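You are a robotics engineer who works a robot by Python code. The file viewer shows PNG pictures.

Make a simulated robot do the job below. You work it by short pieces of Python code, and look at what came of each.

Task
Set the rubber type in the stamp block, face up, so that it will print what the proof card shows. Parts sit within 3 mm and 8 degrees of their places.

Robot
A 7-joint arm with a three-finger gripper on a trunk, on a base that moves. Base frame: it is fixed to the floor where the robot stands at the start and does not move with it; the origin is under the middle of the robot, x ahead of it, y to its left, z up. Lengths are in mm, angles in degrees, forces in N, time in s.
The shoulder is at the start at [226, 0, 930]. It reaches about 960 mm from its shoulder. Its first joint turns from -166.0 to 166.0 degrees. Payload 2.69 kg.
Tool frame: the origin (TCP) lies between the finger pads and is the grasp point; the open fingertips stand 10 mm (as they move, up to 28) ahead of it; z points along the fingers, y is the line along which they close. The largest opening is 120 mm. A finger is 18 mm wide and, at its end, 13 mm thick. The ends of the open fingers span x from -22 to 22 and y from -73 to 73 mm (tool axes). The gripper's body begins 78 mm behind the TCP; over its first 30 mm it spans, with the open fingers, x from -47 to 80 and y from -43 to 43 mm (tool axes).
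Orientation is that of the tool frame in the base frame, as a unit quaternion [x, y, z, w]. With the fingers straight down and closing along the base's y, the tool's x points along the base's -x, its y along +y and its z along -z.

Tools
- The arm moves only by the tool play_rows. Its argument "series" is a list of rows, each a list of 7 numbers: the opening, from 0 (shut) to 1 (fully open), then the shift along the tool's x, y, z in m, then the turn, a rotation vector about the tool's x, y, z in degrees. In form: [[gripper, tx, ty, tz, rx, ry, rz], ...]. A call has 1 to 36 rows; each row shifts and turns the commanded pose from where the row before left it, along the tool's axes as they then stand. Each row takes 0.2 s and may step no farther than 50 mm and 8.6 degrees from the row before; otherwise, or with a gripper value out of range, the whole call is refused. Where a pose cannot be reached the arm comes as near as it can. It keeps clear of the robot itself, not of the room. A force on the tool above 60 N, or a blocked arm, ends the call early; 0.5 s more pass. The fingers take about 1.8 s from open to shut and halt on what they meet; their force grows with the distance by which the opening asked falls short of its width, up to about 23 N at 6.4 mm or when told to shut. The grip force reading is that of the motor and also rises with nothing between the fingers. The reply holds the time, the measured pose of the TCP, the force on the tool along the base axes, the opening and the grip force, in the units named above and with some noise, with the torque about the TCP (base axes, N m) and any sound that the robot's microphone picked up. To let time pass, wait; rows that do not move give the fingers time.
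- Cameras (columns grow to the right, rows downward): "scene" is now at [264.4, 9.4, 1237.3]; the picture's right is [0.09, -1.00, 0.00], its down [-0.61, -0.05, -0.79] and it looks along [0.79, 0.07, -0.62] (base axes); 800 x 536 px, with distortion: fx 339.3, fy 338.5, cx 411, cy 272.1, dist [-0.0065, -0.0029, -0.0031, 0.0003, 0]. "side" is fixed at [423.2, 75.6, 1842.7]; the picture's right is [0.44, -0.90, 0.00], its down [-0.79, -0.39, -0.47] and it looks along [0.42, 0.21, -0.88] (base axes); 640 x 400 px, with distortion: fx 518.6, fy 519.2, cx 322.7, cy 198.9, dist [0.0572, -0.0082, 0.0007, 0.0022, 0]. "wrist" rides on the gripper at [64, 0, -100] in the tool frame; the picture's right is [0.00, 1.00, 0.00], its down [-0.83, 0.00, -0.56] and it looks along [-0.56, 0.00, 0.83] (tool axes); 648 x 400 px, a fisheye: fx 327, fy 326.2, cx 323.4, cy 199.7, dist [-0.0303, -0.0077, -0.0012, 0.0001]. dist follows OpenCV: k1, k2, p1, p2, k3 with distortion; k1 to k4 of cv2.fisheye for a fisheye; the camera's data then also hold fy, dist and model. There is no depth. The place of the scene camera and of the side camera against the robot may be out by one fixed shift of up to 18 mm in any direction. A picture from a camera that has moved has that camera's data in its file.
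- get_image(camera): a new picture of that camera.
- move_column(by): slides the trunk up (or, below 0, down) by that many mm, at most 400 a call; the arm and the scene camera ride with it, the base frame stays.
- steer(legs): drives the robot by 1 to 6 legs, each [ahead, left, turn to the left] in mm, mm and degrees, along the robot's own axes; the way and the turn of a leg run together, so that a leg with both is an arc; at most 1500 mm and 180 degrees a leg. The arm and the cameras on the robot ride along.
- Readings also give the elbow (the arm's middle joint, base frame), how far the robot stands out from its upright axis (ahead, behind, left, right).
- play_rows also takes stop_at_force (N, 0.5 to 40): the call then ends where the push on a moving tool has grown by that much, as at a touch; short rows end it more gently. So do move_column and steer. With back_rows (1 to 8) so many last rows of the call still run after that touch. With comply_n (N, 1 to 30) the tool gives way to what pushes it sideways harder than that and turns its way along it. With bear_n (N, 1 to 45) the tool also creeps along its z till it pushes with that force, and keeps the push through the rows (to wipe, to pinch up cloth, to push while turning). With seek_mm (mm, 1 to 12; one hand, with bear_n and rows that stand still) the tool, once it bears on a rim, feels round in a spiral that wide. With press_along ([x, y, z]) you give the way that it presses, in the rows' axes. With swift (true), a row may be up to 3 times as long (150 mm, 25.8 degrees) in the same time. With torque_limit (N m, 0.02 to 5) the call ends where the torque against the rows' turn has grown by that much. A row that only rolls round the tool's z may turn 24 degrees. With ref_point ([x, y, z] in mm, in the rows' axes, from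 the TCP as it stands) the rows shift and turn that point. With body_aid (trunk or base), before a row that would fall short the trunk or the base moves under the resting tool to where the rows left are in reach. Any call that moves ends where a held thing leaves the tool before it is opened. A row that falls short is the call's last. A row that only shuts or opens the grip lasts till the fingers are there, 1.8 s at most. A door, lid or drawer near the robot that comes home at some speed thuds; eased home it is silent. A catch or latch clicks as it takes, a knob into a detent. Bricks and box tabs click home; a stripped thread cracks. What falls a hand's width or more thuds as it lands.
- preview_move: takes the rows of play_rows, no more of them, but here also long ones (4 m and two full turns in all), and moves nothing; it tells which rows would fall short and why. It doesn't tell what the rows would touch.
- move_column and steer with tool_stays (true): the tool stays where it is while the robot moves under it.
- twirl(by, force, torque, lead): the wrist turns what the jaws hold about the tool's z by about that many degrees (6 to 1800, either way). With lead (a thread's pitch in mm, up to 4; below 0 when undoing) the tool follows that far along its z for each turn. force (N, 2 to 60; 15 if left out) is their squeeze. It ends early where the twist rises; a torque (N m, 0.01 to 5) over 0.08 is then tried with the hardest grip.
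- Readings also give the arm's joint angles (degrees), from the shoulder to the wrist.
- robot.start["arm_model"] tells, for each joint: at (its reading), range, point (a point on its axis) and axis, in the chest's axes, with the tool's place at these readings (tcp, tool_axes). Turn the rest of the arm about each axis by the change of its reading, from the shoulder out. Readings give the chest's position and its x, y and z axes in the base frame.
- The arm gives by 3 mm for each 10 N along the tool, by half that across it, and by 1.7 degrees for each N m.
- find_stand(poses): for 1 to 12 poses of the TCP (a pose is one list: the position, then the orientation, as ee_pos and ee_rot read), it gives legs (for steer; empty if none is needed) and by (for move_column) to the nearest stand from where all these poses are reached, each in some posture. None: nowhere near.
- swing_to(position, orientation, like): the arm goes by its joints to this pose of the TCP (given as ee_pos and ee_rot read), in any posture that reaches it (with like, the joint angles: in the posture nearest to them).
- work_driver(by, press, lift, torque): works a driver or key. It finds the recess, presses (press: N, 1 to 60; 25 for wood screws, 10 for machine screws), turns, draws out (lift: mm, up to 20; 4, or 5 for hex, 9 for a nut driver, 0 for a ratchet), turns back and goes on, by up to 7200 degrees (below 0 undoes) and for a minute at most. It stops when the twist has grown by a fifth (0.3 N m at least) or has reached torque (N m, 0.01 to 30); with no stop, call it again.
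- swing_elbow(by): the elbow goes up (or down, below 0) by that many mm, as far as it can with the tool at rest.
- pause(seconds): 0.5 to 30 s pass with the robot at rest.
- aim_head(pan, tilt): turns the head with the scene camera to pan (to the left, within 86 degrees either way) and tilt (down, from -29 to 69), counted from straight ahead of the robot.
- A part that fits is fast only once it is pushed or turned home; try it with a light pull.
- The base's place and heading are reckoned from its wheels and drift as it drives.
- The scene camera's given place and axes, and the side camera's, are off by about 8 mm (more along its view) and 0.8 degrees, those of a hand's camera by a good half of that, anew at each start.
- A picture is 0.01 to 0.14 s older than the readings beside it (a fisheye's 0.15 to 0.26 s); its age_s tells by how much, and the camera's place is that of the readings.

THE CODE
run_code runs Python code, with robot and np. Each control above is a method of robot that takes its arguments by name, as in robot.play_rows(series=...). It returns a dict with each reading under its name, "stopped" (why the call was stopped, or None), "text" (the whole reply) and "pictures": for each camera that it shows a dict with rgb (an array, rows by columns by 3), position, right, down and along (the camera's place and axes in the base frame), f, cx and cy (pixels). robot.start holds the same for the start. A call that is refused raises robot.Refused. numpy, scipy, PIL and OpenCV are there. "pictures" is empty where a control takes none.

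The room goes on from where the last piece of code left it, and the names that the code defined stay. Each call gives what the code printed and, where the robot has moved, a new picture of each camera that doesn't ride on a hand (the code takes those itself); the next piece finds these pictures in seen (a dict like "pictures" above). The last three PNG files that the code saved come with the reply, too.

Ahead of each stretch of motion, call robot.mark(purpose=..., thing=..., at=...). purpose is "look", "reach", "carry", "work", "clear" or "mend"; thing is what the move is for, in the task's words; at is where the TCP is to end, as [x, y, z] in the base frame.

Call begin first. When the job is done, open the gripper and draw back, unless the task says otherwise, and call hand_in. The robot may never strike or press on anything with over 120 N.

Request:
begin()

```text
The code runs in /workdir/runs/start0.
t: 0.0
ee_pos: [391.2, -269.3, 975.7]
ee_rot: [0.0, 1.0, 0.0, 0.0]
wrist_force: [0.7, 0.5, -0.3]
ft_torque: [0.01, -0.03, 0.01]
grip_width: 120.1
gripper_force: 0.0
joint angles: [-3.8, 104.1, 49.8, 119.8, 54.8, 114.9, 50.8]
elbow: [573.3, -3.1, 1039.7]
trunk travel left (down, up): [-507.0, 106.0]
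robot x, y, heading: [0.5, 2.7, 0.2]
stands out: [645.0, 306.0, 306.0, 350.0]
chest position: [126.2, -0.1, 931.1]
chest axes: [[1.0, 0.0, 0.0], [0.0, 1.0, 0.0], [0.0, 0.0, 1.0]]
head pan, tilt: [5.0, 38.0]
at 0 s; pictures: scene, side
```

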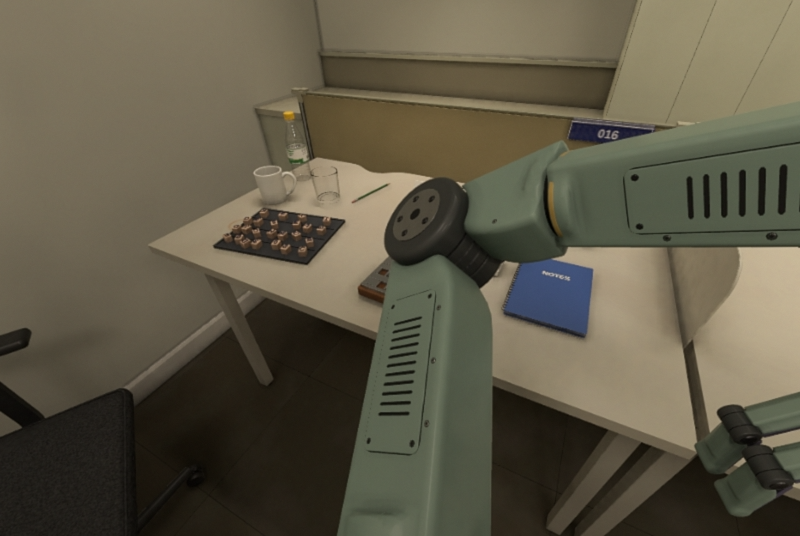

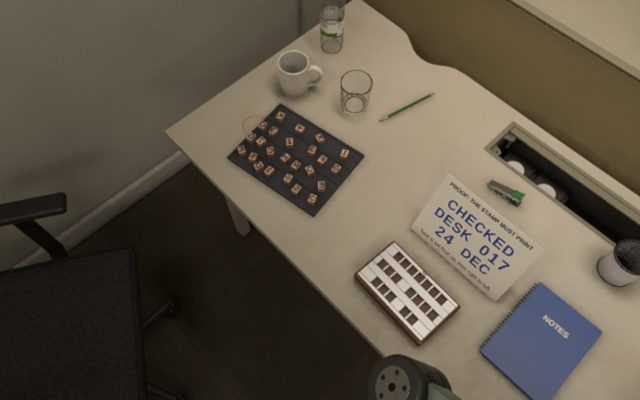

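```python
import numpy as np, cv2, json
from PIL import Image
st=robot.start
for k,v in st.items():
    if k!='pictures': print(k, v)
for k,p in st['pictures'].items():
    print(k,{a:b for a,b in p.items() if a!='rgb'})
s=st['pictures']['side']['rgb']
Image.fromarray(s[90:360,210:560]).resize((1400,1080),Image.LANCZOS).save('a.png')
w=robot.get_image(camera='wrist')
print(w.keys())
p=w['pictures']['wrist']
print({a:b for a,b in p.items() if a!='rgb'})
Image.fromarray(p['rgb']).save('w.png')
```

```text
stopped None
text t: 0.0
ee_pos: [391.2, -269.3, 975.7]
ee_rot: [0.0, 1.0, 0.0, 0.0]
wrist_force: [0.7, 0.5, -0.3]
ft_torque: [0.01, -0.03, 0.01]
grip_width: 120.1
gripper_force: 0.0
joint angles: [-3.8, 104.1, 49.8, 119.8, 54.8, 114.9, 50.8]
elbow: [573.3, -3.1, 1039.7]
trunk travel left (down, up): [-507.0, 106.0]
robot x, y, heading: [0.5, 2.7, 0.2]
stands out: [645.0, 306.0, 306.0, 350.0]
chest position: [126.2, -0.1, 931.1]
chest axes: [[1.0, 0.0, 0.0], [0.0, 1.0, 0.0], [0.0, 0.0, 1.0]]
head pan, tilt: [5.0, 38.0]
t 0.0
ee_pos [391.2, -269.3, 975.7]
ee_rot [0.0, 1.0, 0.0, 0.0]
wrist_force [0.7, 0.5, -0.3]
ft_torque [0.01, -0.03, 0.01]
grip_width 120.1
gripper_force 0.0
joint angles [-3.8, 104.1, 49.8, 119.8, 54.8, 114.9, 50.8]
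elbow [573.3, -3.1, 1039.7]
trunk travel left (down, up) [-507.0, 106.0]
robot x, y, heading [0.5, 2.7, 0.2]
stands out [645.0, 306.0, 306.0, 350.0]
chest position [126.2, -0.1, 931.1]
chest axes [[1.0, 0.0, 0.0], [0.0, 1.0, 0.0], [0.0, 0.0, 1.0]]
head pan, tilt [5.0, 38.0]
arm_model {'at': [-3.78, 104.12, 49.84, 119.85, 54.81, 114.89, 50.75], 'range': [[-164.0, 164.0], [-66.0, 124.0], [-147.0, 147.0], [2.0, 147.0], [-164.0, 164.0], [-115.0, 115.0], [-172.0, 172.0]], 'point': [[100.0, 0.0, 100.0], [100.0, 0.0, 0.0], [204.5, 6.9, 26.3], [444.6, -4.2, 109.9], [406.2, -96.7, 176.8], [265.7, -268.7, 279.9], [265.7, -268.7, 209.9]], 'axis': [[0.0, 0.0, -1.0], [0.066, -0.9978, 0.0], [0.9677, 0.064, 0.244], [0.2286, -0.6312, -0.7412], [-0.574, -0.7023, 0.421], [0.7743, -0.6328, 0.0002], [0.0, -0.0003, -1.0]], 'slides': [False, False, False, False, False, False, False], 'tcp': [265.7, -268.7, 44.5], 'tool_axes': [[-1.0, 0.0002, 0.0], [0.0002, 1.0, -0.0003], [0.0, -0.0003, -1.0]]}
scene {'position': array([ 264.4,    9.4, 1237.3]), 'right': array([ 0.0867, -0.9962,  0.    ]), 'down': array([-0.6131, -0.0533, -0.7882]), 'along': array([ 0.7852,  0.0683, -0.6155]), 'f': 339.3, 'cx': 411.0, 'cy': 272.1, 'fy': 338.5, 'dist': array([-0.0065, -0.0029, -0.0031,  0.0003,  0.    ]), 'model': 'radial', 'age_s': 0.035}
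wrist {'position': array([ 326.5, -268.3, 1074.9]), 'right': array([-3.4e-03,  1.0e+00, -8.0e-04]), 'down': array([0.831 , 0.0033, 0.5562]), 'along': array([ 0.5562,  0.0012, -0.831 ]), 'f': 327.0, 'cx': 323.4, 'cy': 199.7, 'fy': 326.2, 'dist': array([-0.0303, -0.0077, -0.0012,  0.0001]), 'model': 'fisheye', 'age_s': 0.199}
side {'position': array([ 423.2,   75.6, 1842.7]), 'right': array([ 0.4398, -0.8981,  0.    ]), 'down': array([-0.7918, -0.3878, -0.4718]), 'along': array([ 0.4237,  0.2075, -0.8817]), 'f': 518.6, 'cx': 322.7, 'cy': 198.9, 'fy': 519.2, 'dist': array([ 0.0572, -0.0082,  0.0007,  0.0022,  0.    ]), 'model': 'radial', 'age_s': 0.019}
dict_keys(['stopped', 'text', 'taken', 'pictures'])
{'position': array([ 326.5, -268.3, 1074.9]), 'right': array([-3.4e-03,  1.0e+00, -8.0e-04]), 'down': array([0.831 , 0.0033, 0.5562]), 'along': array([ 0.5562,  0.0012, -0.831 ]), 'f': 327.0, 'cx': 323.4, 'cy': 199.7, 'fy': 326.2, 'dist': array([-0.0303, -0.0077, -0.0012,  0.0001]), 'model': 'fisheye', 'age_s': 0.199}
at 0 s; pictures: a.png, w.png
```

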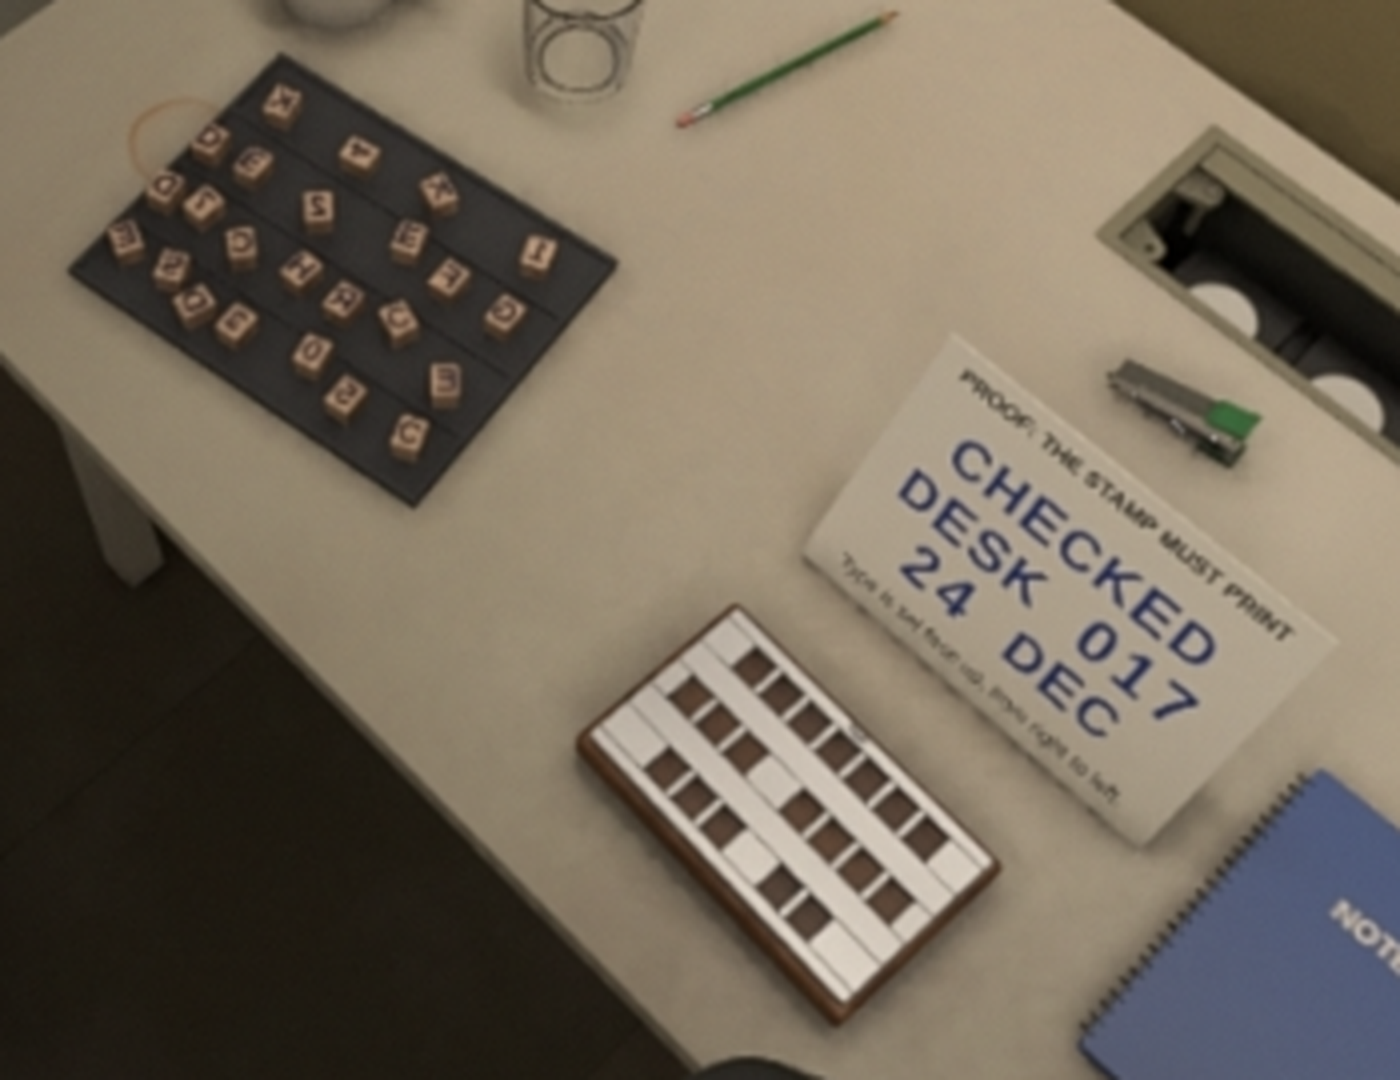

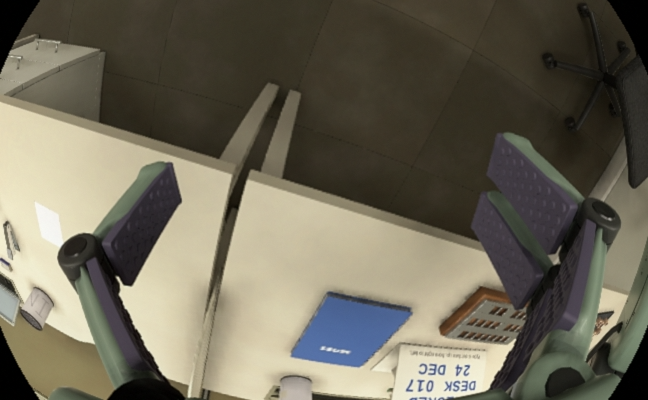

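```python
from scipy.spatial.transform import Rotation as Rot
from scipy.optimize import least_squares
def grab(cam,n=1):
    ims=[];
    for i in range(n):
        p=robot.get_image(camera=cam)['pictures'][cam]
        ims.append(p['rgb'].astype(np.float32))
    p=dict(p); p['rgb']=np.mean(ims,0); p['ims']=ims
    return p
def Kof(p): return np.array([[p['f'],0,p['cx']],[0,p['fy'],p['cy']],[0,0,1.]])
def Rof(p):
    R=np.array([p['right'],p['down'],p['along']],float)
    u,s,vt=np.linalg.svd(R); return u@vt
def proj(p,X):
    X=np.atleast_2d(np.asarray(X,float)); c=(X-p['position'])@Rof(p).T
    if p['model']=='fisheye':
        r=np.hypot(c[:,0],c[:,1]); th=np.arctan2(r,c[:,2]); k=p['dist']
        td=th*(1+k[0]*th**2+k[1]*th**4+k[2]*th**6+k[3]*th**8); s=td/np.maximum(r,1e-9)
        return np.c_[p['f']*c[:,0]*s+p['cx'],p['fy']*c[:,1]*s+p['cy']]
    x=c[:,0]/c[:,2];y=c[:,1]/c[:,2];k1,k2,p1,p2,k3=p['dist'];r2=x*x+y*y
    d=1+k1*r2+k2*r2**2+k3*r2**3
    return np.c_[p['f']*(x*d+2*p1*x*y+p2*(r2+2*x*x))+p['cx'],p['fy']*(y*d+p1*(r2+2*y*y)+2*p2*x*y)+p['cy']]
def ray(p,uv):
    uv=np.atleast_2d(np.asarray(uv,float))
    if p['model']=='fisheye':
        x=(uv[:,0]-p['cx'])/p['f'];y=(uv[:,1]-p['cy'])/p['fy'];td=np.hypot(x,y);th=td.copy();k=p['dist']
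        for i in range(20): th=td/(1+k[0]*th**2+k[1]*th**4+k[2]*th**6+k[3]*th**8)
        s=np.sin(th)/np.maximum(td,1e-9); c=np.c_[x*s,y*s,np.cos(th)]
    else:
        n=cv2.undistortPoints(uv[:,None,:],Kof(p),np.array(p['dist'],float))[:,0]
        c=np.c_[n,np.ones(len(n))]; c/=np.linalg.norm(c,axis=1)[:,None]
    return c@Rof(p)
def onz(p,uv,z):
    d=ray(p,uv); t=(z-p['position'][2])/d[:,2]; return p['position']+d*t[:,None]
def tri(ps,uvs):
    A=np.zeros((3,3));b=np.zeros(3)
    for p,uv in zip(ps,uvs):
        d=ray(p,uv)[0];M=np.eye(3)-np.outer(d,d);A+=M;b+=M@p['position']
    X=np.linalg.solve(A,b)
    return X,[np.round(proj(p,X)[0]-uv,1) for p,uv in zip(ps,uvs)]
def u8(a): return np.clip(a,0,255).astype(np.uint8)
def crop(p,x0,y0,x1,y1,s,name,gain=1.0):
    im=cv2.resize(p['rgb'][y0:y1,x0:x1].astype(np.float32)*gain,None,fx=s,fy=s,interpolation=cv2.INTER_CUBIC)
    Image.fromarray(u8(im)).save(name)
def ortho(p,c,ang,w,h,z,res):
    # picture right = direction ang-90 deg, picture up = direction ang (deg from base x)
    a=np.radians(ang);up=np.array([np.cos(a),np.sin(a)]);rt=np.array([np.sin(a),-np.cos(a)])
    W=int(w*res);H=int(h*res)
    u,v=np.meshgrid((np.arange(W)-W/2+.5)/res,(np.arange(H)-H/2+.5)/res)
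    P=np.asarray(c[:2],float)+u[...,None]*rt-v[...,None]*up
    X=np.c_[P.reshape(-1,2),np.full(W*H,z)]
    uv=proj(p,X).astype(np.float32)
    return cv2.remap(p['rgb'].astype(np.float32),uv[:,0].reshape(H,W),uv[:,1].reshape(H,W),cv2.INTER_CUBIC)
S0=grab('side',12); C0=grab('scene',12); W0=grab('wrist',6)
crop(C0,130,170,430,330,5,'a.png',1.3)
crop(S0,150,80,400,240,6,'b.png',1.3)
crop(C0,340,230,620,350,5,'c.png',1.3)
```

```text
at 0 s; pictures: a.png, b.png, c.png
```

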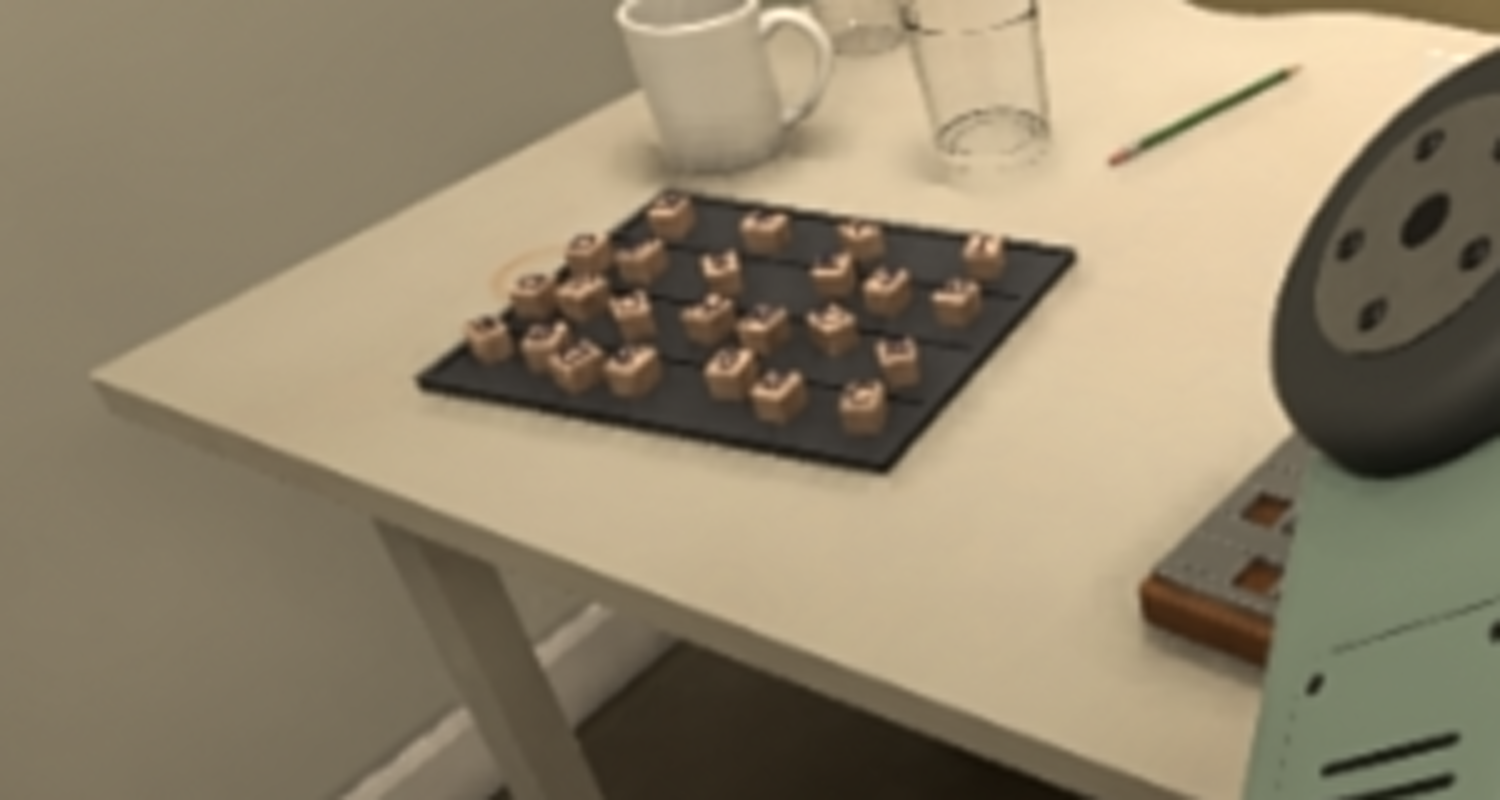

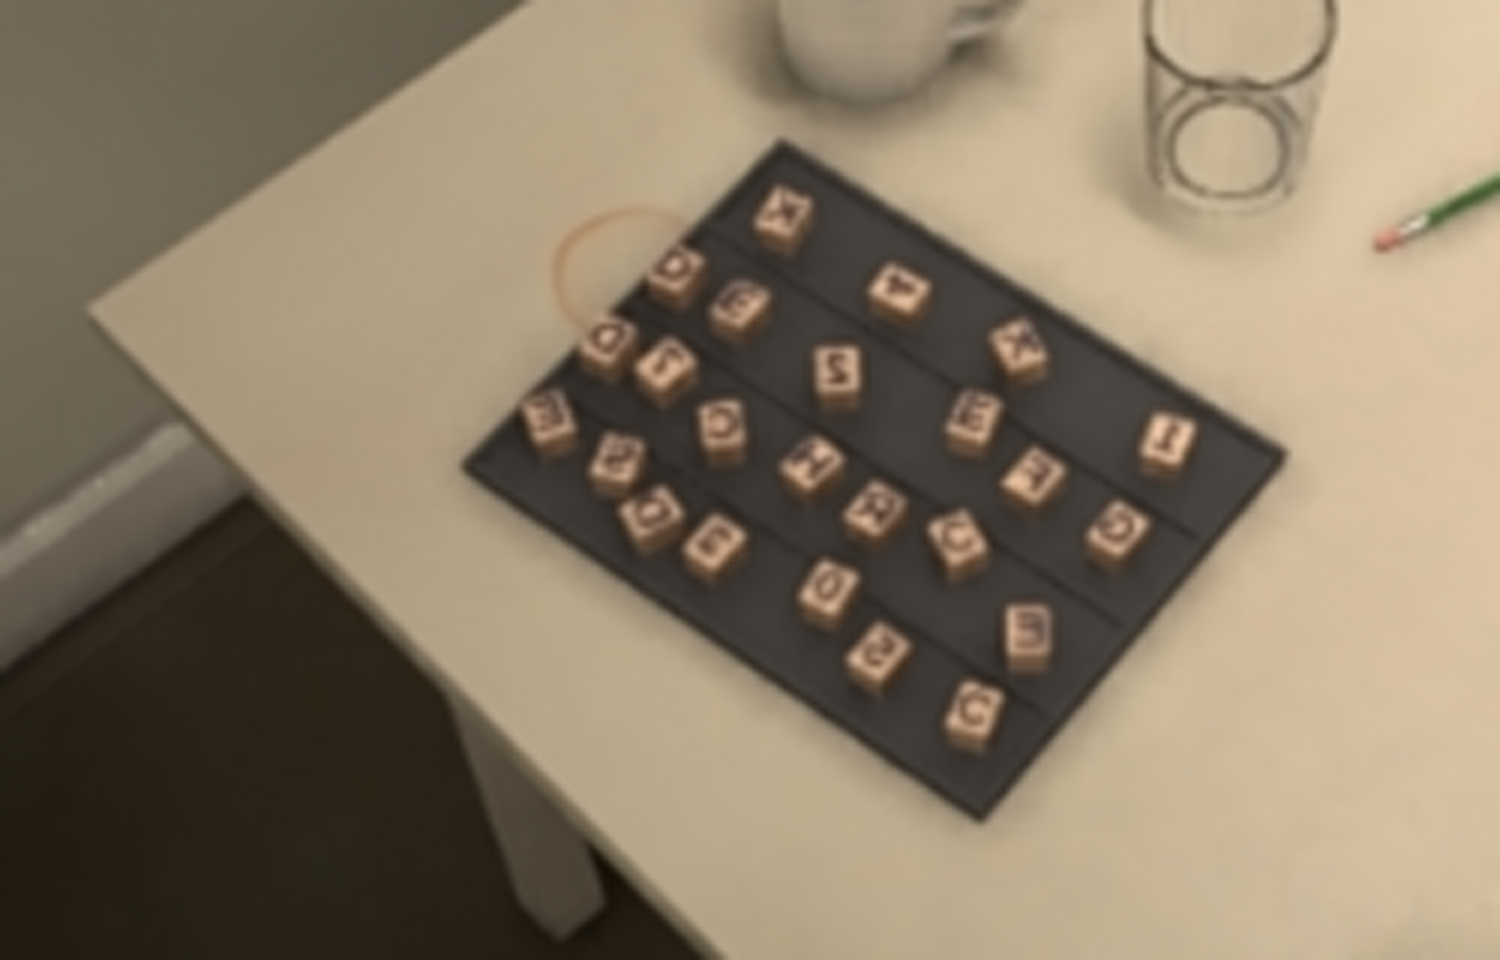

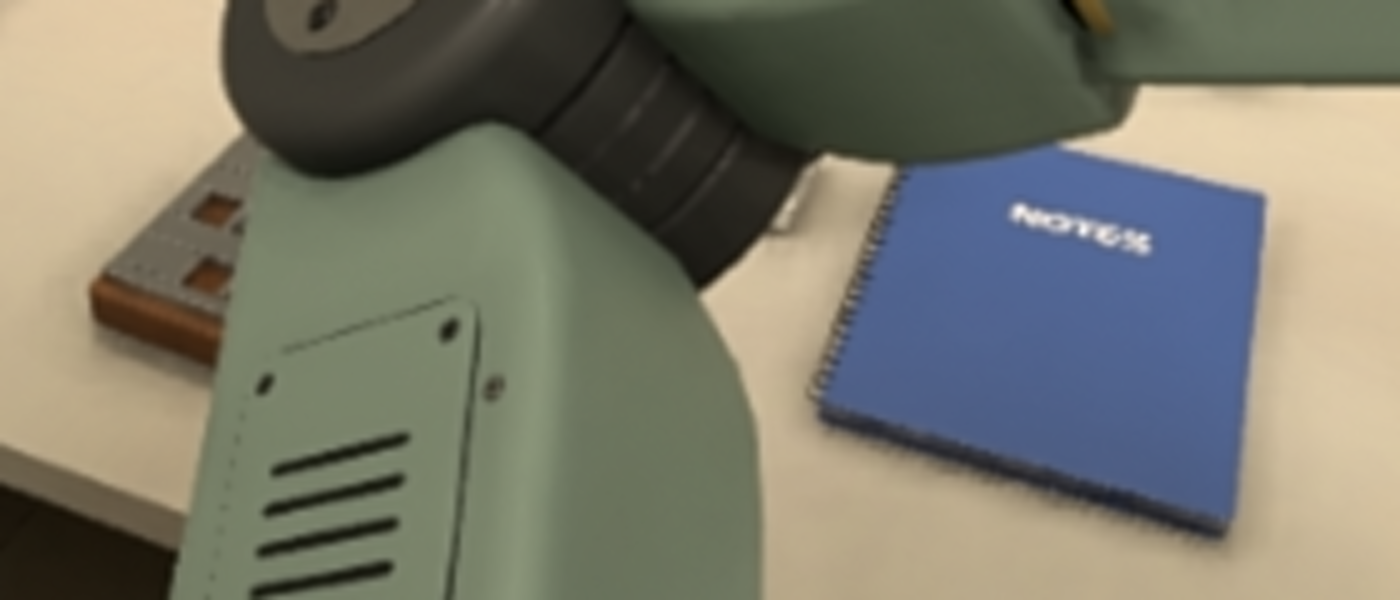

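```python
def ca(u,v): return np.array([130+(u+.5)/5-.5,170+(v+.5)/5-.5])
def sb(u,v): return np.array([150+(u+.5)/6-.5,80+(v+.5)/6-.5])
pairs={'tableNL':(ca(90,376),sb(88,308)),'trayNL':(ca(417,378),sb(462,464)),'trayFL':(ca(668,188),sb(782,139)),'trayFR':(ca(1077,250),sb(1288,452)),'trayNR':(ca(887,466),sb(981,820)),
'eraser':(ca(1112,161),sb(1378,243)),'C':(ca(862,392),sb(975,708)),'K':(ca(671,203),sb(785,211))}
for k,(a,b) in pairs.items():
    X,e=tri([C0,S0],[a,b]);print(k,X.round(1),e)
X,e=tri([C0,S0],[np.array([340+92/5,230+287/5]),np.array([210+577/4,90+742/4])]);print('blockNL',X,e)
X,e=tri([C0,S0,W0],[np.array([340+820/5,230+402/5]),np.array([210+1082/4,90+1040/4]),np.array([411,310.])]);print('note',X,e)
Image.fromarray(u8(ortho(S0,[850,230],0,1000,700,740,1.4)*1.2)).save('a.png')
```

```text
tableNL [958.8 789.2 733.6] [array([-2.8,  0.6]), array([ 2.5, -0.4])]
trayNL [954.6 596.2 746.9] [array([-2.9,  0.5]), array([ 2.7, -0.3])]
trayFL [1158.4  550.7  754.8] [array([-3.3,  0.4]), array([3.6, 0. ])]
trayFR [1106.   283.6  754.6] [array([-3.6,  0.3]), array([4.1, 0.5])]
trayNR [901.3 326.3 747.2] [array([-3.3,  0.5]), array([3.3, 0.1])]
eraser [1221.4  290.9  753.6] [array([-3.8,  0.3]), array([4.5, 0.7])]
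C [935.5 346.2 766.5] [array([-3. ,  0.5]), array([3.1, 0.1])]
K [1115.9  525.8  768. ] [array([-3.3,  0.4]), array([ 3.5, -0. ])]
blockNL [804.39843343 177.27825449 762.74398057] [array([-3.5,  0.5]), array([3.4, 0.5])]
note [ 771.21763405 -121.46027424  752.47840154] [array([-7.1,  0.2]), array([4.6, 4.1]), array([-1.7,  2. ])]
at 0 s; pictures: a.png
```

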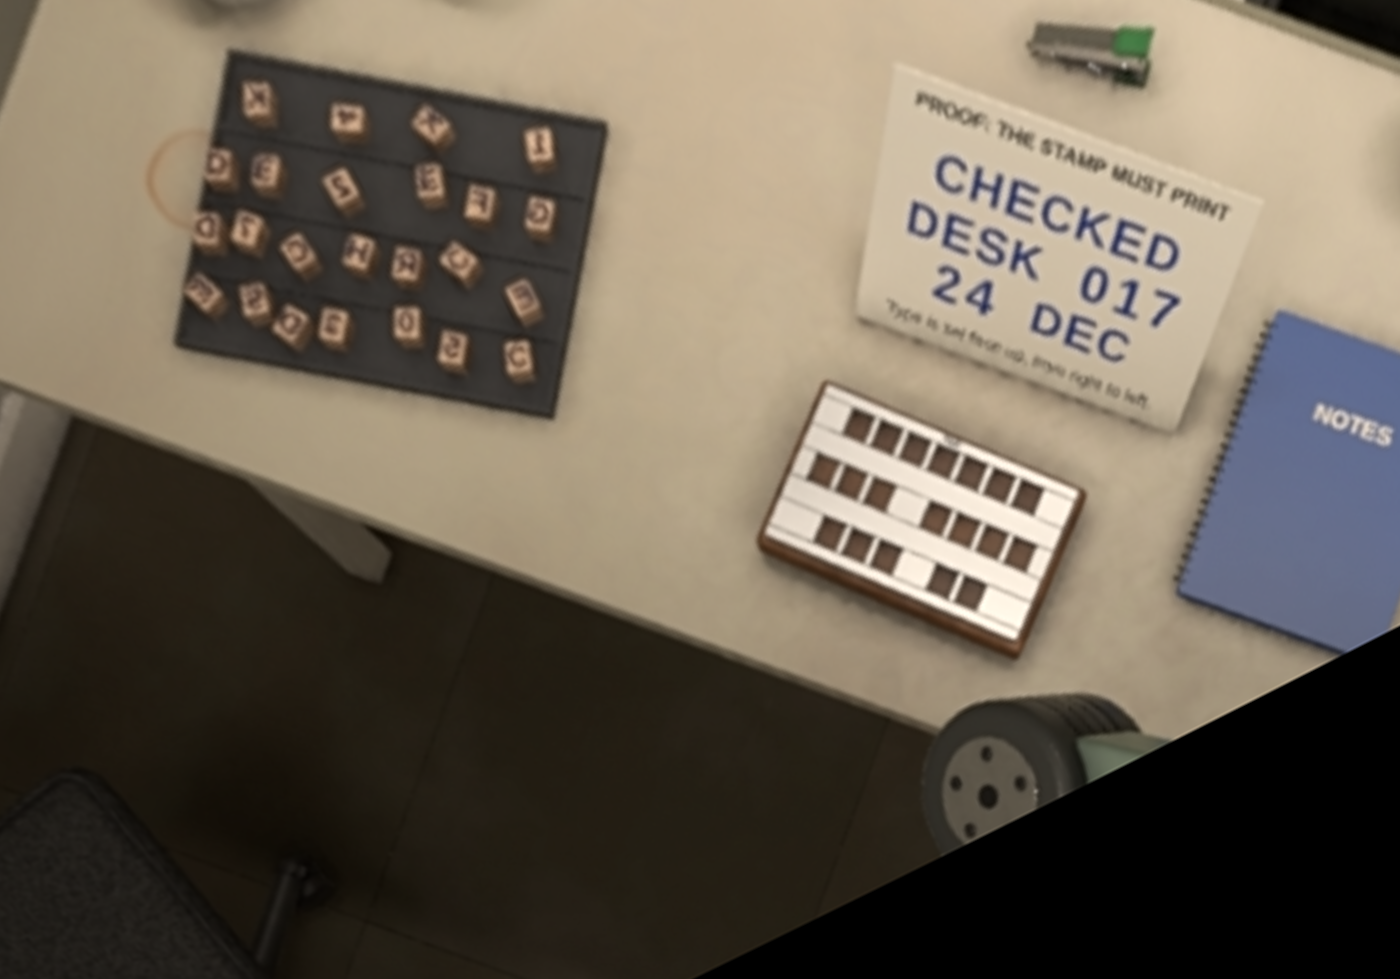

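```python
g=lambda a:u8(255*(np.clip(a,0,255)/255)**0.5)
Image.fromarray(g(C0['rgb'])).resize((1600,1072),Image.BICUBIC).save('a.png')
Image.fromarray(g(S0['rgb'])).resize((1600,1000),Image.BICUBIC).save('b.png')
Image.fromarray(g(W0['rgb'])).resize((1620,1000),Image.BICUBIC).save('c.png')
```

```text
at 0 s; pictures: a.png, b.png, c.png
```

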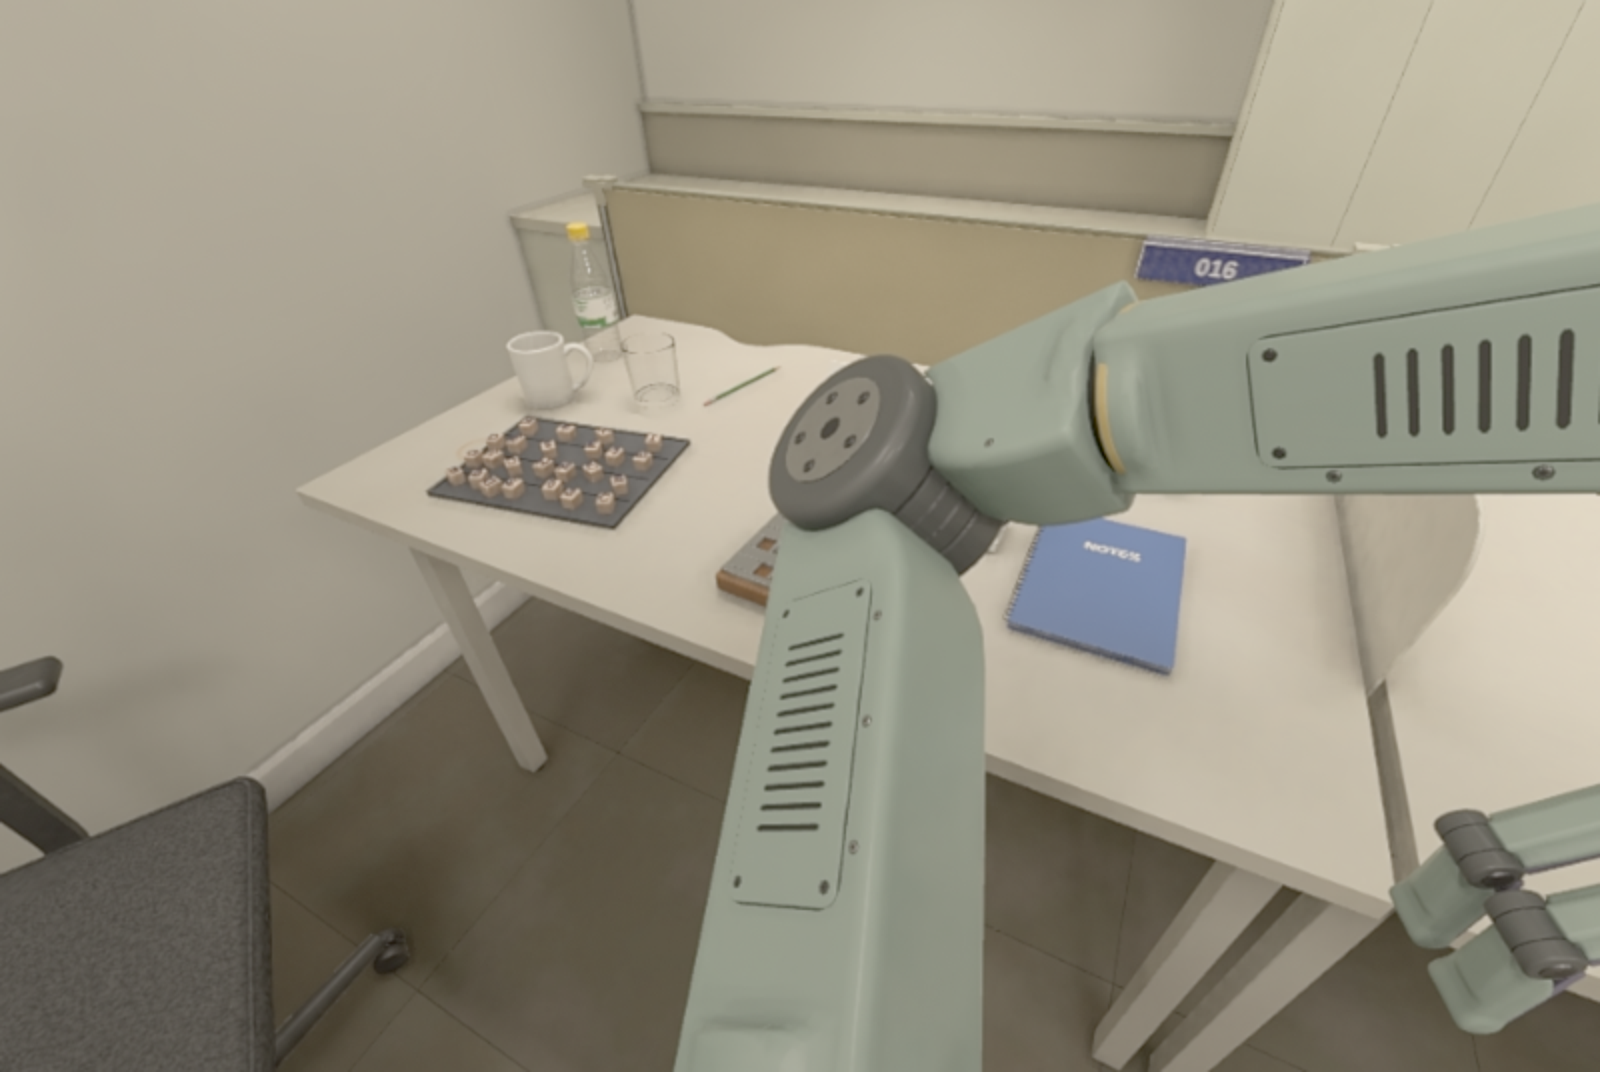

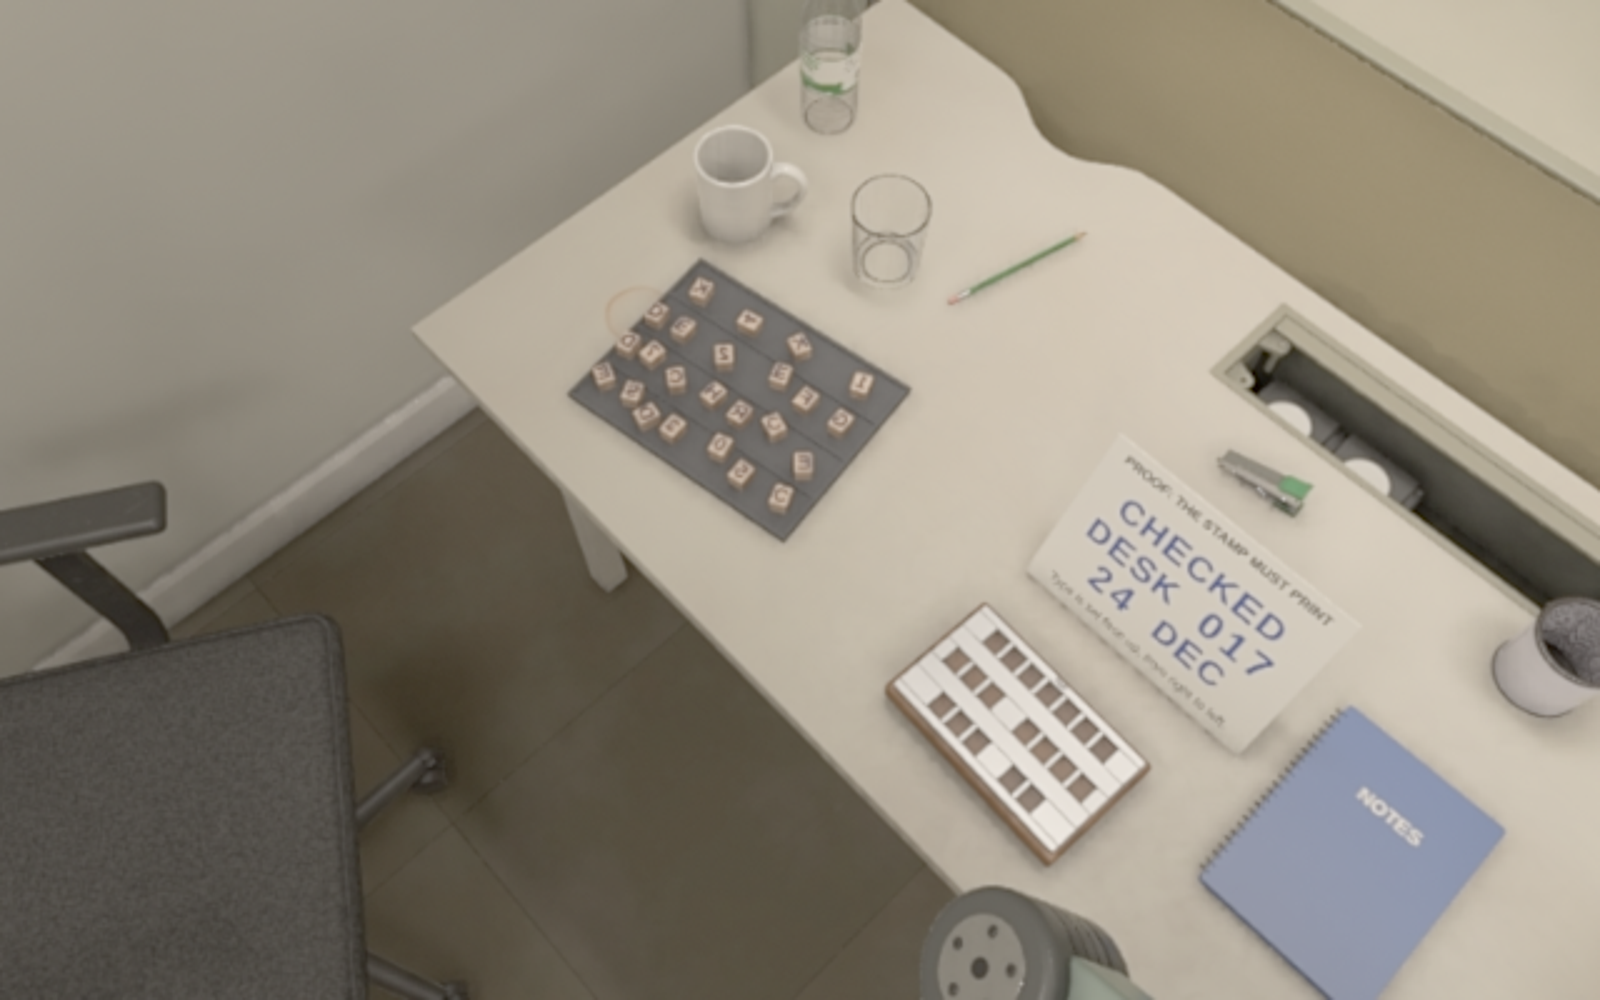

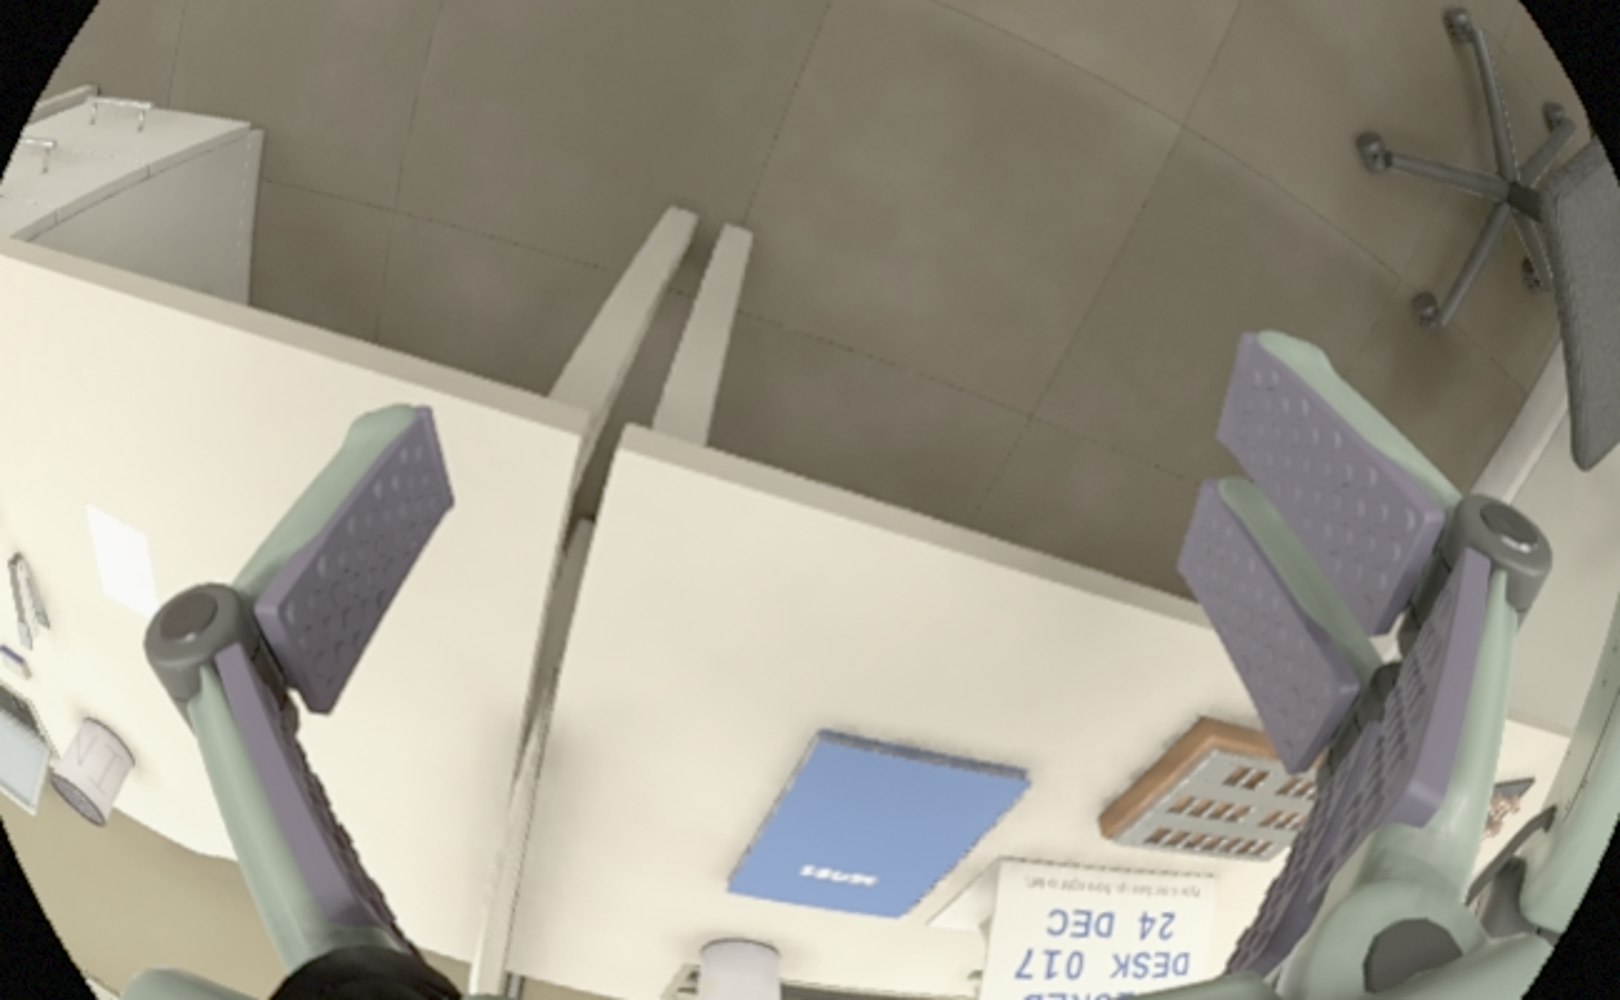

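```python
c2=lambda u,v:np.array([u/2,v/2]); s2=lambda u,v:np.array([u/2.5,v/2.5])
for i,uv in enumerate([(1460,28),(1372,155),(1428,312),(1535,275),(1556,120),(1520,200)]): print('wheel',onz(W0,s2(*uv),30 if i<5 else 110).round())
print('wheel side',onz(S0,s2(432,772),30).round(),onz(C0,c2(392,955),30).round(),onz(S0,s2(458,995),30).round())
print('seat corner',tri([C0,S0],[c2(255,782),s2(328,620)]))
print('seat edge',onz(S0,s2(368,995),470).round(),onz(C0,c2(275,1070),470).round(), onz(W0,s2(1545,200),450).round(), onz(W0,s2(1585,465),450).round())
print('arm rest',tri([C0,S0],[c2(55,660),s2(160,487)]))
print('legs',onz(S0,s2(612,592),0).round(),onz(C0,c2(535,770),0).round(),onz(C0,c2(1110,1065),0).round(),onz(W0,s2(740,228),0).round())
print('mug top',tri([C0,S0],[c2(535,343),s2(733,155)]))
print('glass top',tri([C0,S0],[c2(648,343),s2(891,205)]))
print('table corner R',tri([C0,W0],[c2(1390,905),s2(622,448)]))
print('edge',onz(S0,s2(412,330),745).round(),onz(S0,s2(960,885),745).round())
print('card', tri([S0,W0],[s2(1240,752),s2(1000,860)]),tri([S0,W0],[s2(1028,570),s2(1215,872)]))
print('block', tri([S0,W0],[s2(1148,765),s2(1105,838)]),tri([S0,W0],[s2(1052,858),s2(1205,740)]))
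AM=st['arm_model'];q0=np.array(AM['at']);PT=np.array(AM['point']);AX=np.array(AM['axis']);AX/=np.linalg.norm(AX,axis=1)[:,None]
RNG=np.array(AM['range']);T0=np.array(AM['tcp']);R0=np.array(AM['tool_axes']).T
def fk(q):
    R=np.eye(3);t=np.zeros(3);pts=[]
    for i in range(7):
        pts.append(R@PT[i]+t)
        Ri=Rot.from_rotvec(AX[i]*np.radians(q[i]-q0[i])).as_matrix()
        t=R@(PT[i]-Ri@PT[i])+t;R=R@Ri
    return R@T0+t,R@R0,np.array(pts)
print(fk(np.zeros(7)))
```

```text
wheel [[132. 750.  30.]]
wheel [[399. 577.  30.]]
wheel [[639. 783.  30.]]
wheel [[ 519. 1078.   30.]]
wheel [[ 207. 1060.   30.]]
wheel [[384. 881. 110.]]
wheel side [[665. 786.  30.]] [[650. 749.  30.]] [[434. 588.  30.]]
seat corner (array([723.69959577, 855.2913057 , 391.12252393]), [array([-3.4,  1.5]), array([ 2.7, -0.9])])
seat edge [[393. 543. 470.]] [[404. 531. 470.]] [[352. 526. 450.]] [[682. 822. 450.]]
arm rest (array([719.89438916, 971.73040572, 635.46598742]), [array([-2.9,  1. ]), array([ 2. , -0.7])])
legs [[1027.  707.    0.]] [[1027.  675.    0.]] [[ 610. -394.    0.]] [[ 607. -360.    0.]]
mug top (array([1230.1617208 ,  544.56047194,  839.76384881]), [array([-3.1,  0.3]), array([3.5, 0.1])])
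glass top (array([1238.7209897 ,  370.58923302,  842.44103539]), [array([-3.5,  0.3]), array([4.2, 0.4])])
table corner R (array([ 499.26204023, -348.23674887,  774.66658279]), [array([-0.1, -1.2]), array([ 0.2, -1.4])])
edge [[947. 784. 745.]] [[681.  62. 745.]]
card (array([ 893.27813601, -112.20018361,  743.66964648]), [array([ 1. , -0.1]), array([ 0.9, -0.5])]) (array([972.80579589, 116.49155088, 742.48037839]), [array([-0.5,  0.1]), array([-0.4,  0.3])])
block (array([839.16716553, -42.83080764, 764.43198221]), [array([ 0.8, -0.1]), array([ 0.7, -0.5])]) (array([731.59000964,   2.34487044, 761.04483445]), [array([ 0.5, -0.2]), array([ 0.4, -0.4])])
(array([ 9.99742339e+01,  4.01509830e-03, -9.55427861e+02]), array([[-1.00000001e+00,  5.00486381e-05, -1.05849098e-04],
       [ 5.00497945e-05,  1.00000006e+00, -1.09366157e-05],
       [ 1.05908548e-04, -1.09419136e-05, -1.00000004e+00]]), array([[ 1.00000000e+02,  0.00000000e+00,  1.00000000e+02],
       [ 1.00000000e+02,  0.00000000e+00,  0.00000000e+00],
       [ 9.99567395e+01, -1.21835202e-02, -1.07979387e+02],
       [ 1.35243058e+02,  4.96376971e-02, -3.60001314e+02],
       [ 1.00002790e+02,  2.19167214e-02, -4.75173111e+02],
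       [ 9.99828979e+01, -5.63196695e-02, -7.20027871e+02],
       [ 9.99917488e+01, -4.37959828e-02, -7.90027869e+02]]))
at 0 s; pictures: none, as the robot has not moved
```

```python
def Rdown(h):
    # tool z down, tool y at heading h (deg)
    a=np.radians(h);y=np.array([np.cos(a),np.sin(a),0]);z=np.array([0,0,-1.]);x=np.cross(y,z);return np.c_[x,y,z]
def ik(P,R,base,zc,qi,ez=None):
    bx,by,bh=base;Rb=Rot.from_euler('z',bh,degrees=True).as_matrix();c=np.array([bx,by,0])+Rb@np.array([126,0,zc])
    Pl=Rb.T@(np.array(P)-c);Rl=Rb.T@R
    def f(q):
        p,r,pts=fk(q)
        return np.r_[p-Pl,300*Rot.from_matrix(r@Rl.T).as_rotvec(),0.05*(pts[3,2]+zc-(ez or 1040)),0.001*(q-qi)]
    s=least_squares(f,np.clip(qi,RNG[:,0]+.1,RNG[:,1]-.1),bounds=(RNG[:,0],RNG[:,1]))
    return s.x,np.linalg.norm(s.fun[:6]),Rb@fk(s.x)[2][3]+c
base=(320,150,24)
for zc in (931,1020):
  for P in [(811,136,795),(850,0,795),(935,346,785),(1116,526,785),(975,590,785),(1090,330,785)]:
    q=q0.copy()
    for h in (114,159,200,114,60,20,-21,-60):
        q,e,el=ik(P,Rdown(h),base,zc,q)
        if h in(159,200,-21,-60):print(zc,P,h,q.round(),round(e,1),el.round())
poses=[list(P)+list(Rot.from_matrix(Rdown(159)).as_quat()) for P in [(811,136,795),(850,0,795),(935,346,785),(1116,526,785),(975,590,785),(1090,330,785)]]
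print(robot.find_stand(poses=[[float(x) for x in p] for p in poses]))
```

```text
931 (811, 136, 795) 159 [-29. 106.  76. 139.  69.  86.  24.] 0.0 [ 762.  494. 1040.]
931 (811, 136, 795) 200 [-29. 106.  76. 139.  69.  86. -17.] 0.0 [ 762.  494. 1040.]
931 (811, 136, 795) -21 [-10.  82.  64. 145.  75. 115. 172.] 73.9 [841. 418. 896.]
931 (811, 136, 795) -60 [ 10.  89.  63. 147.  66. 115. 172.] 191.4 [884. 295. 942.]
931 (850, 0, 795) 159 [ -2. 107.  83. 121.  72.  87.  16.] 0.0 [ 850.  362. 1040.]
931 (850, 0, 795) 200 [ -2. 107.  83. 121.  72.  87. -25.] 0.0 [ 850.  362. 1040.]
931 (850, 0, 795) -21 [  9.  82.  68. 127.  85. 115. 172.] 67.0 [881. 306. 894.]
931 (850, 0, 795) -60 [ 18.  88.  70. 142.  82. 115. 172.] 198.5 [888. 246. 928.]
931 (935, 346, 785) 159 [-51. 107.  86. 118.  73.  85.  68.] 0.0 [ 648.  565. 1040.]
931 (935, 346, 785) 200 [-51. 107.  86. 118.  73.  85.  27.] 0.0 [ 648.  565. 1040.]
931 (935, 346, 785) -21 [-29.  90.  73. 146.  85. 115. 172.] 245.9 [772. 508. 939.]
931 (935, 346, 785) -60 [ -5.  98.  85. 147.  81. 115. 172.] 363.0 [854. 387. 985.]
931 (1116, 526, 785) 159 [-30. 109. 109.  59.  63.  84. 110.] 0.0 [ 756.  500. 1040.]
931 (1116, 526, 785) 200 [-30. 109. 109.  59.  63.  84.  69.] 0.0 [ 756.  500. 1040.]
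931 (1116, 526, 785) -21 [-34. 124. 147.  78. 164. -43. 162.] 206.2 [ 708.  500. 1108.]
931 (1116, 526, 785) -60 [-29. 124. 147.  68. 164. -61. 172.] 240.1 [ 731.  483. 1108.]
931 (975, 590, 785) 159 [-57. 108.  97.  86.  71.  85. 108.] 0.0 [ 614.  576. 1040.]
931 (975, 590, 785) 200 [-57. 108.  97.  86.  71.  85.  67.] 0.0 [ 614.  576. 1040.]
931 (975, 590, 785) -21 [-48. 124. 147.  83. 164. -46. 172.] 214.9 [ 641.  536. 1108.]
931 (975, 590, 785) -60 [-40. 124. 147.  66. 164. -73. 172.] 273.9 [ 684.  516. 1108.]
931 (1090, 330, 785) 159 [-28. 108.  97.  85.  71.  85.  79.] 0.0 [ 766.  490. 1040.]
931 (1090, 330, 785) 200 [-28. 108.  97.  85.  71.  85.  38.] 0.0 [ 766.  490. 1040.]
931 (1090, 330, 785) -21 [-20. 124. 147.  85. 164. -44. 147.] 213.8 [ 766.  447. 1108.]
931 (1090, 330, 785) -60 [-17. 124. 147.  79. 164. -53. 172.] 221.3 [ 776.  435. 1108.]
1020 (811, 136, 795) 159 [-26.  93.  89. 142.  87.  88.  20.] 0.0 [ 783.  496. 1040.]
1020 (811, 136, 795) 200 [-26.  93.  89. 142.  87.  88. -21.] 0.0 [ 783.  497. 1040.]
1020 (811, 136, 795) -21 [ -9. 124. 108. 147.  93.  58. 172.] 79.5 [ 801.  378. 1212.]
1020 (811, 136, 795) -60 [ 13. 124. 143. 147. 138.  40. 172.] 164.3 [ 839.  283. 1198.]
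1020 (850, 0, 795) 159 [ -1.  93.  90. 123.  87.  88.  13.] 0.0 [ 867.  361. 1040.]
1020 (850, 0, 795) 200 [ -1.  93.  90. 123.  87.  88. -28.] 0.0 [ 867.  361. 1040.]
1020 (850, 0, 795) -21 [  4. 105.  97. 132.  90.  78. 172.] 68.8 [ 866.  329. 1108.]
1020 (850, 0, 795) -60 [ 17. 124. 126. 144. 123.  47. 172.] 156.6 [ 838.  253. 1204.]
1020 (935, 346, 785) 159 [-50.  93.  92. 120.  88.  87.  65.] 0.0 [ 658.  578. 1040.]
1020 (935, 346, 785) 200 [-50.  93.  92. 120.  88.  87.  24.] 0.0 [ 658.  578. 1040.]
1020 (935, 346, 785) -21 [-28. 124. 142. 137. 144.  31. 172.] 174.8 [ 736.  477. 1198.]
1020 (935, 346, 785) -60 [-23. 124. 147. 124. 164.   4. 172.] 232.5 [ 757.  458. 1197.]
1020 (1116, 526, 785) 159 [-32.  94.  96.  62.  84.  86. 106.] 0.0 [ 755.  522. 1040.]
1020 (1116, 526, 785) 200 [-32.  94.  96.  62.  84.  86.  65.] 0.0 [ 755.  522. 1040.]
1020 (1116, 526, 785) -21 [-36. 124. 147.  93. 164. -22. 169.] 190.9 [ 699.  506. 1197.]
1020 (1116, 526, 785) -60 [-30. 124. 147.  83. 164. -41. 172.] 247.4 [ 726.  487. 1197.]
1020 (975, 590, 785) 159 [-58.  94.  94.  88.  86.  87. 105.] 0.0 [ 614.  592. 1040.]
1020 (975, 590, 785) 200 [-58.  94.  94.  88.  86.  87.  64.] 0.0 [ 614.  592. 1040.]
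1020 (975, 590, 785) -21 [-49. 124. 147.  99. 164. -23. 172.] 189.4 [ 637.  537. 1197.]
1020 (975, 590, 785) -60 [-41. 124. 147.  84. 164. -49. 172.] 282.1 [ 677.  519. 1197.]
1020 (1090, 330, 785) 159 [-28.  94.  94.  87.  86.  87.  76.] 0.0 [ 774.  505. 1040.]
1020 (1090, 330, 785) 200 [-28.  94.  94.  87.  86.  87.  35.] 0.0 [ 774.  505. 1040.]
1020 (1090, 330, 785) -21 [-20. 124. 147. 112. 146.   6. 172.] 188.1 [ 766.  447. 1197.]
1020 (1090, 330, 785) -60 [-18. 124. 147.  95. 164. -29. 172.] 205.2 [ 774.  438. 1197.]
{'stopped': None, 'text': 'legs: [[375.0, 150.0, 0.0], [0.0, 0.0, 30.0]]\nby: 0.0', 'legs': [[375.0, 150.0, 0.0], [0.0, 0.0, 30.0]], 'by': 0.0, 'pictures': {}}
at 0 s; pictures: scene, side
```

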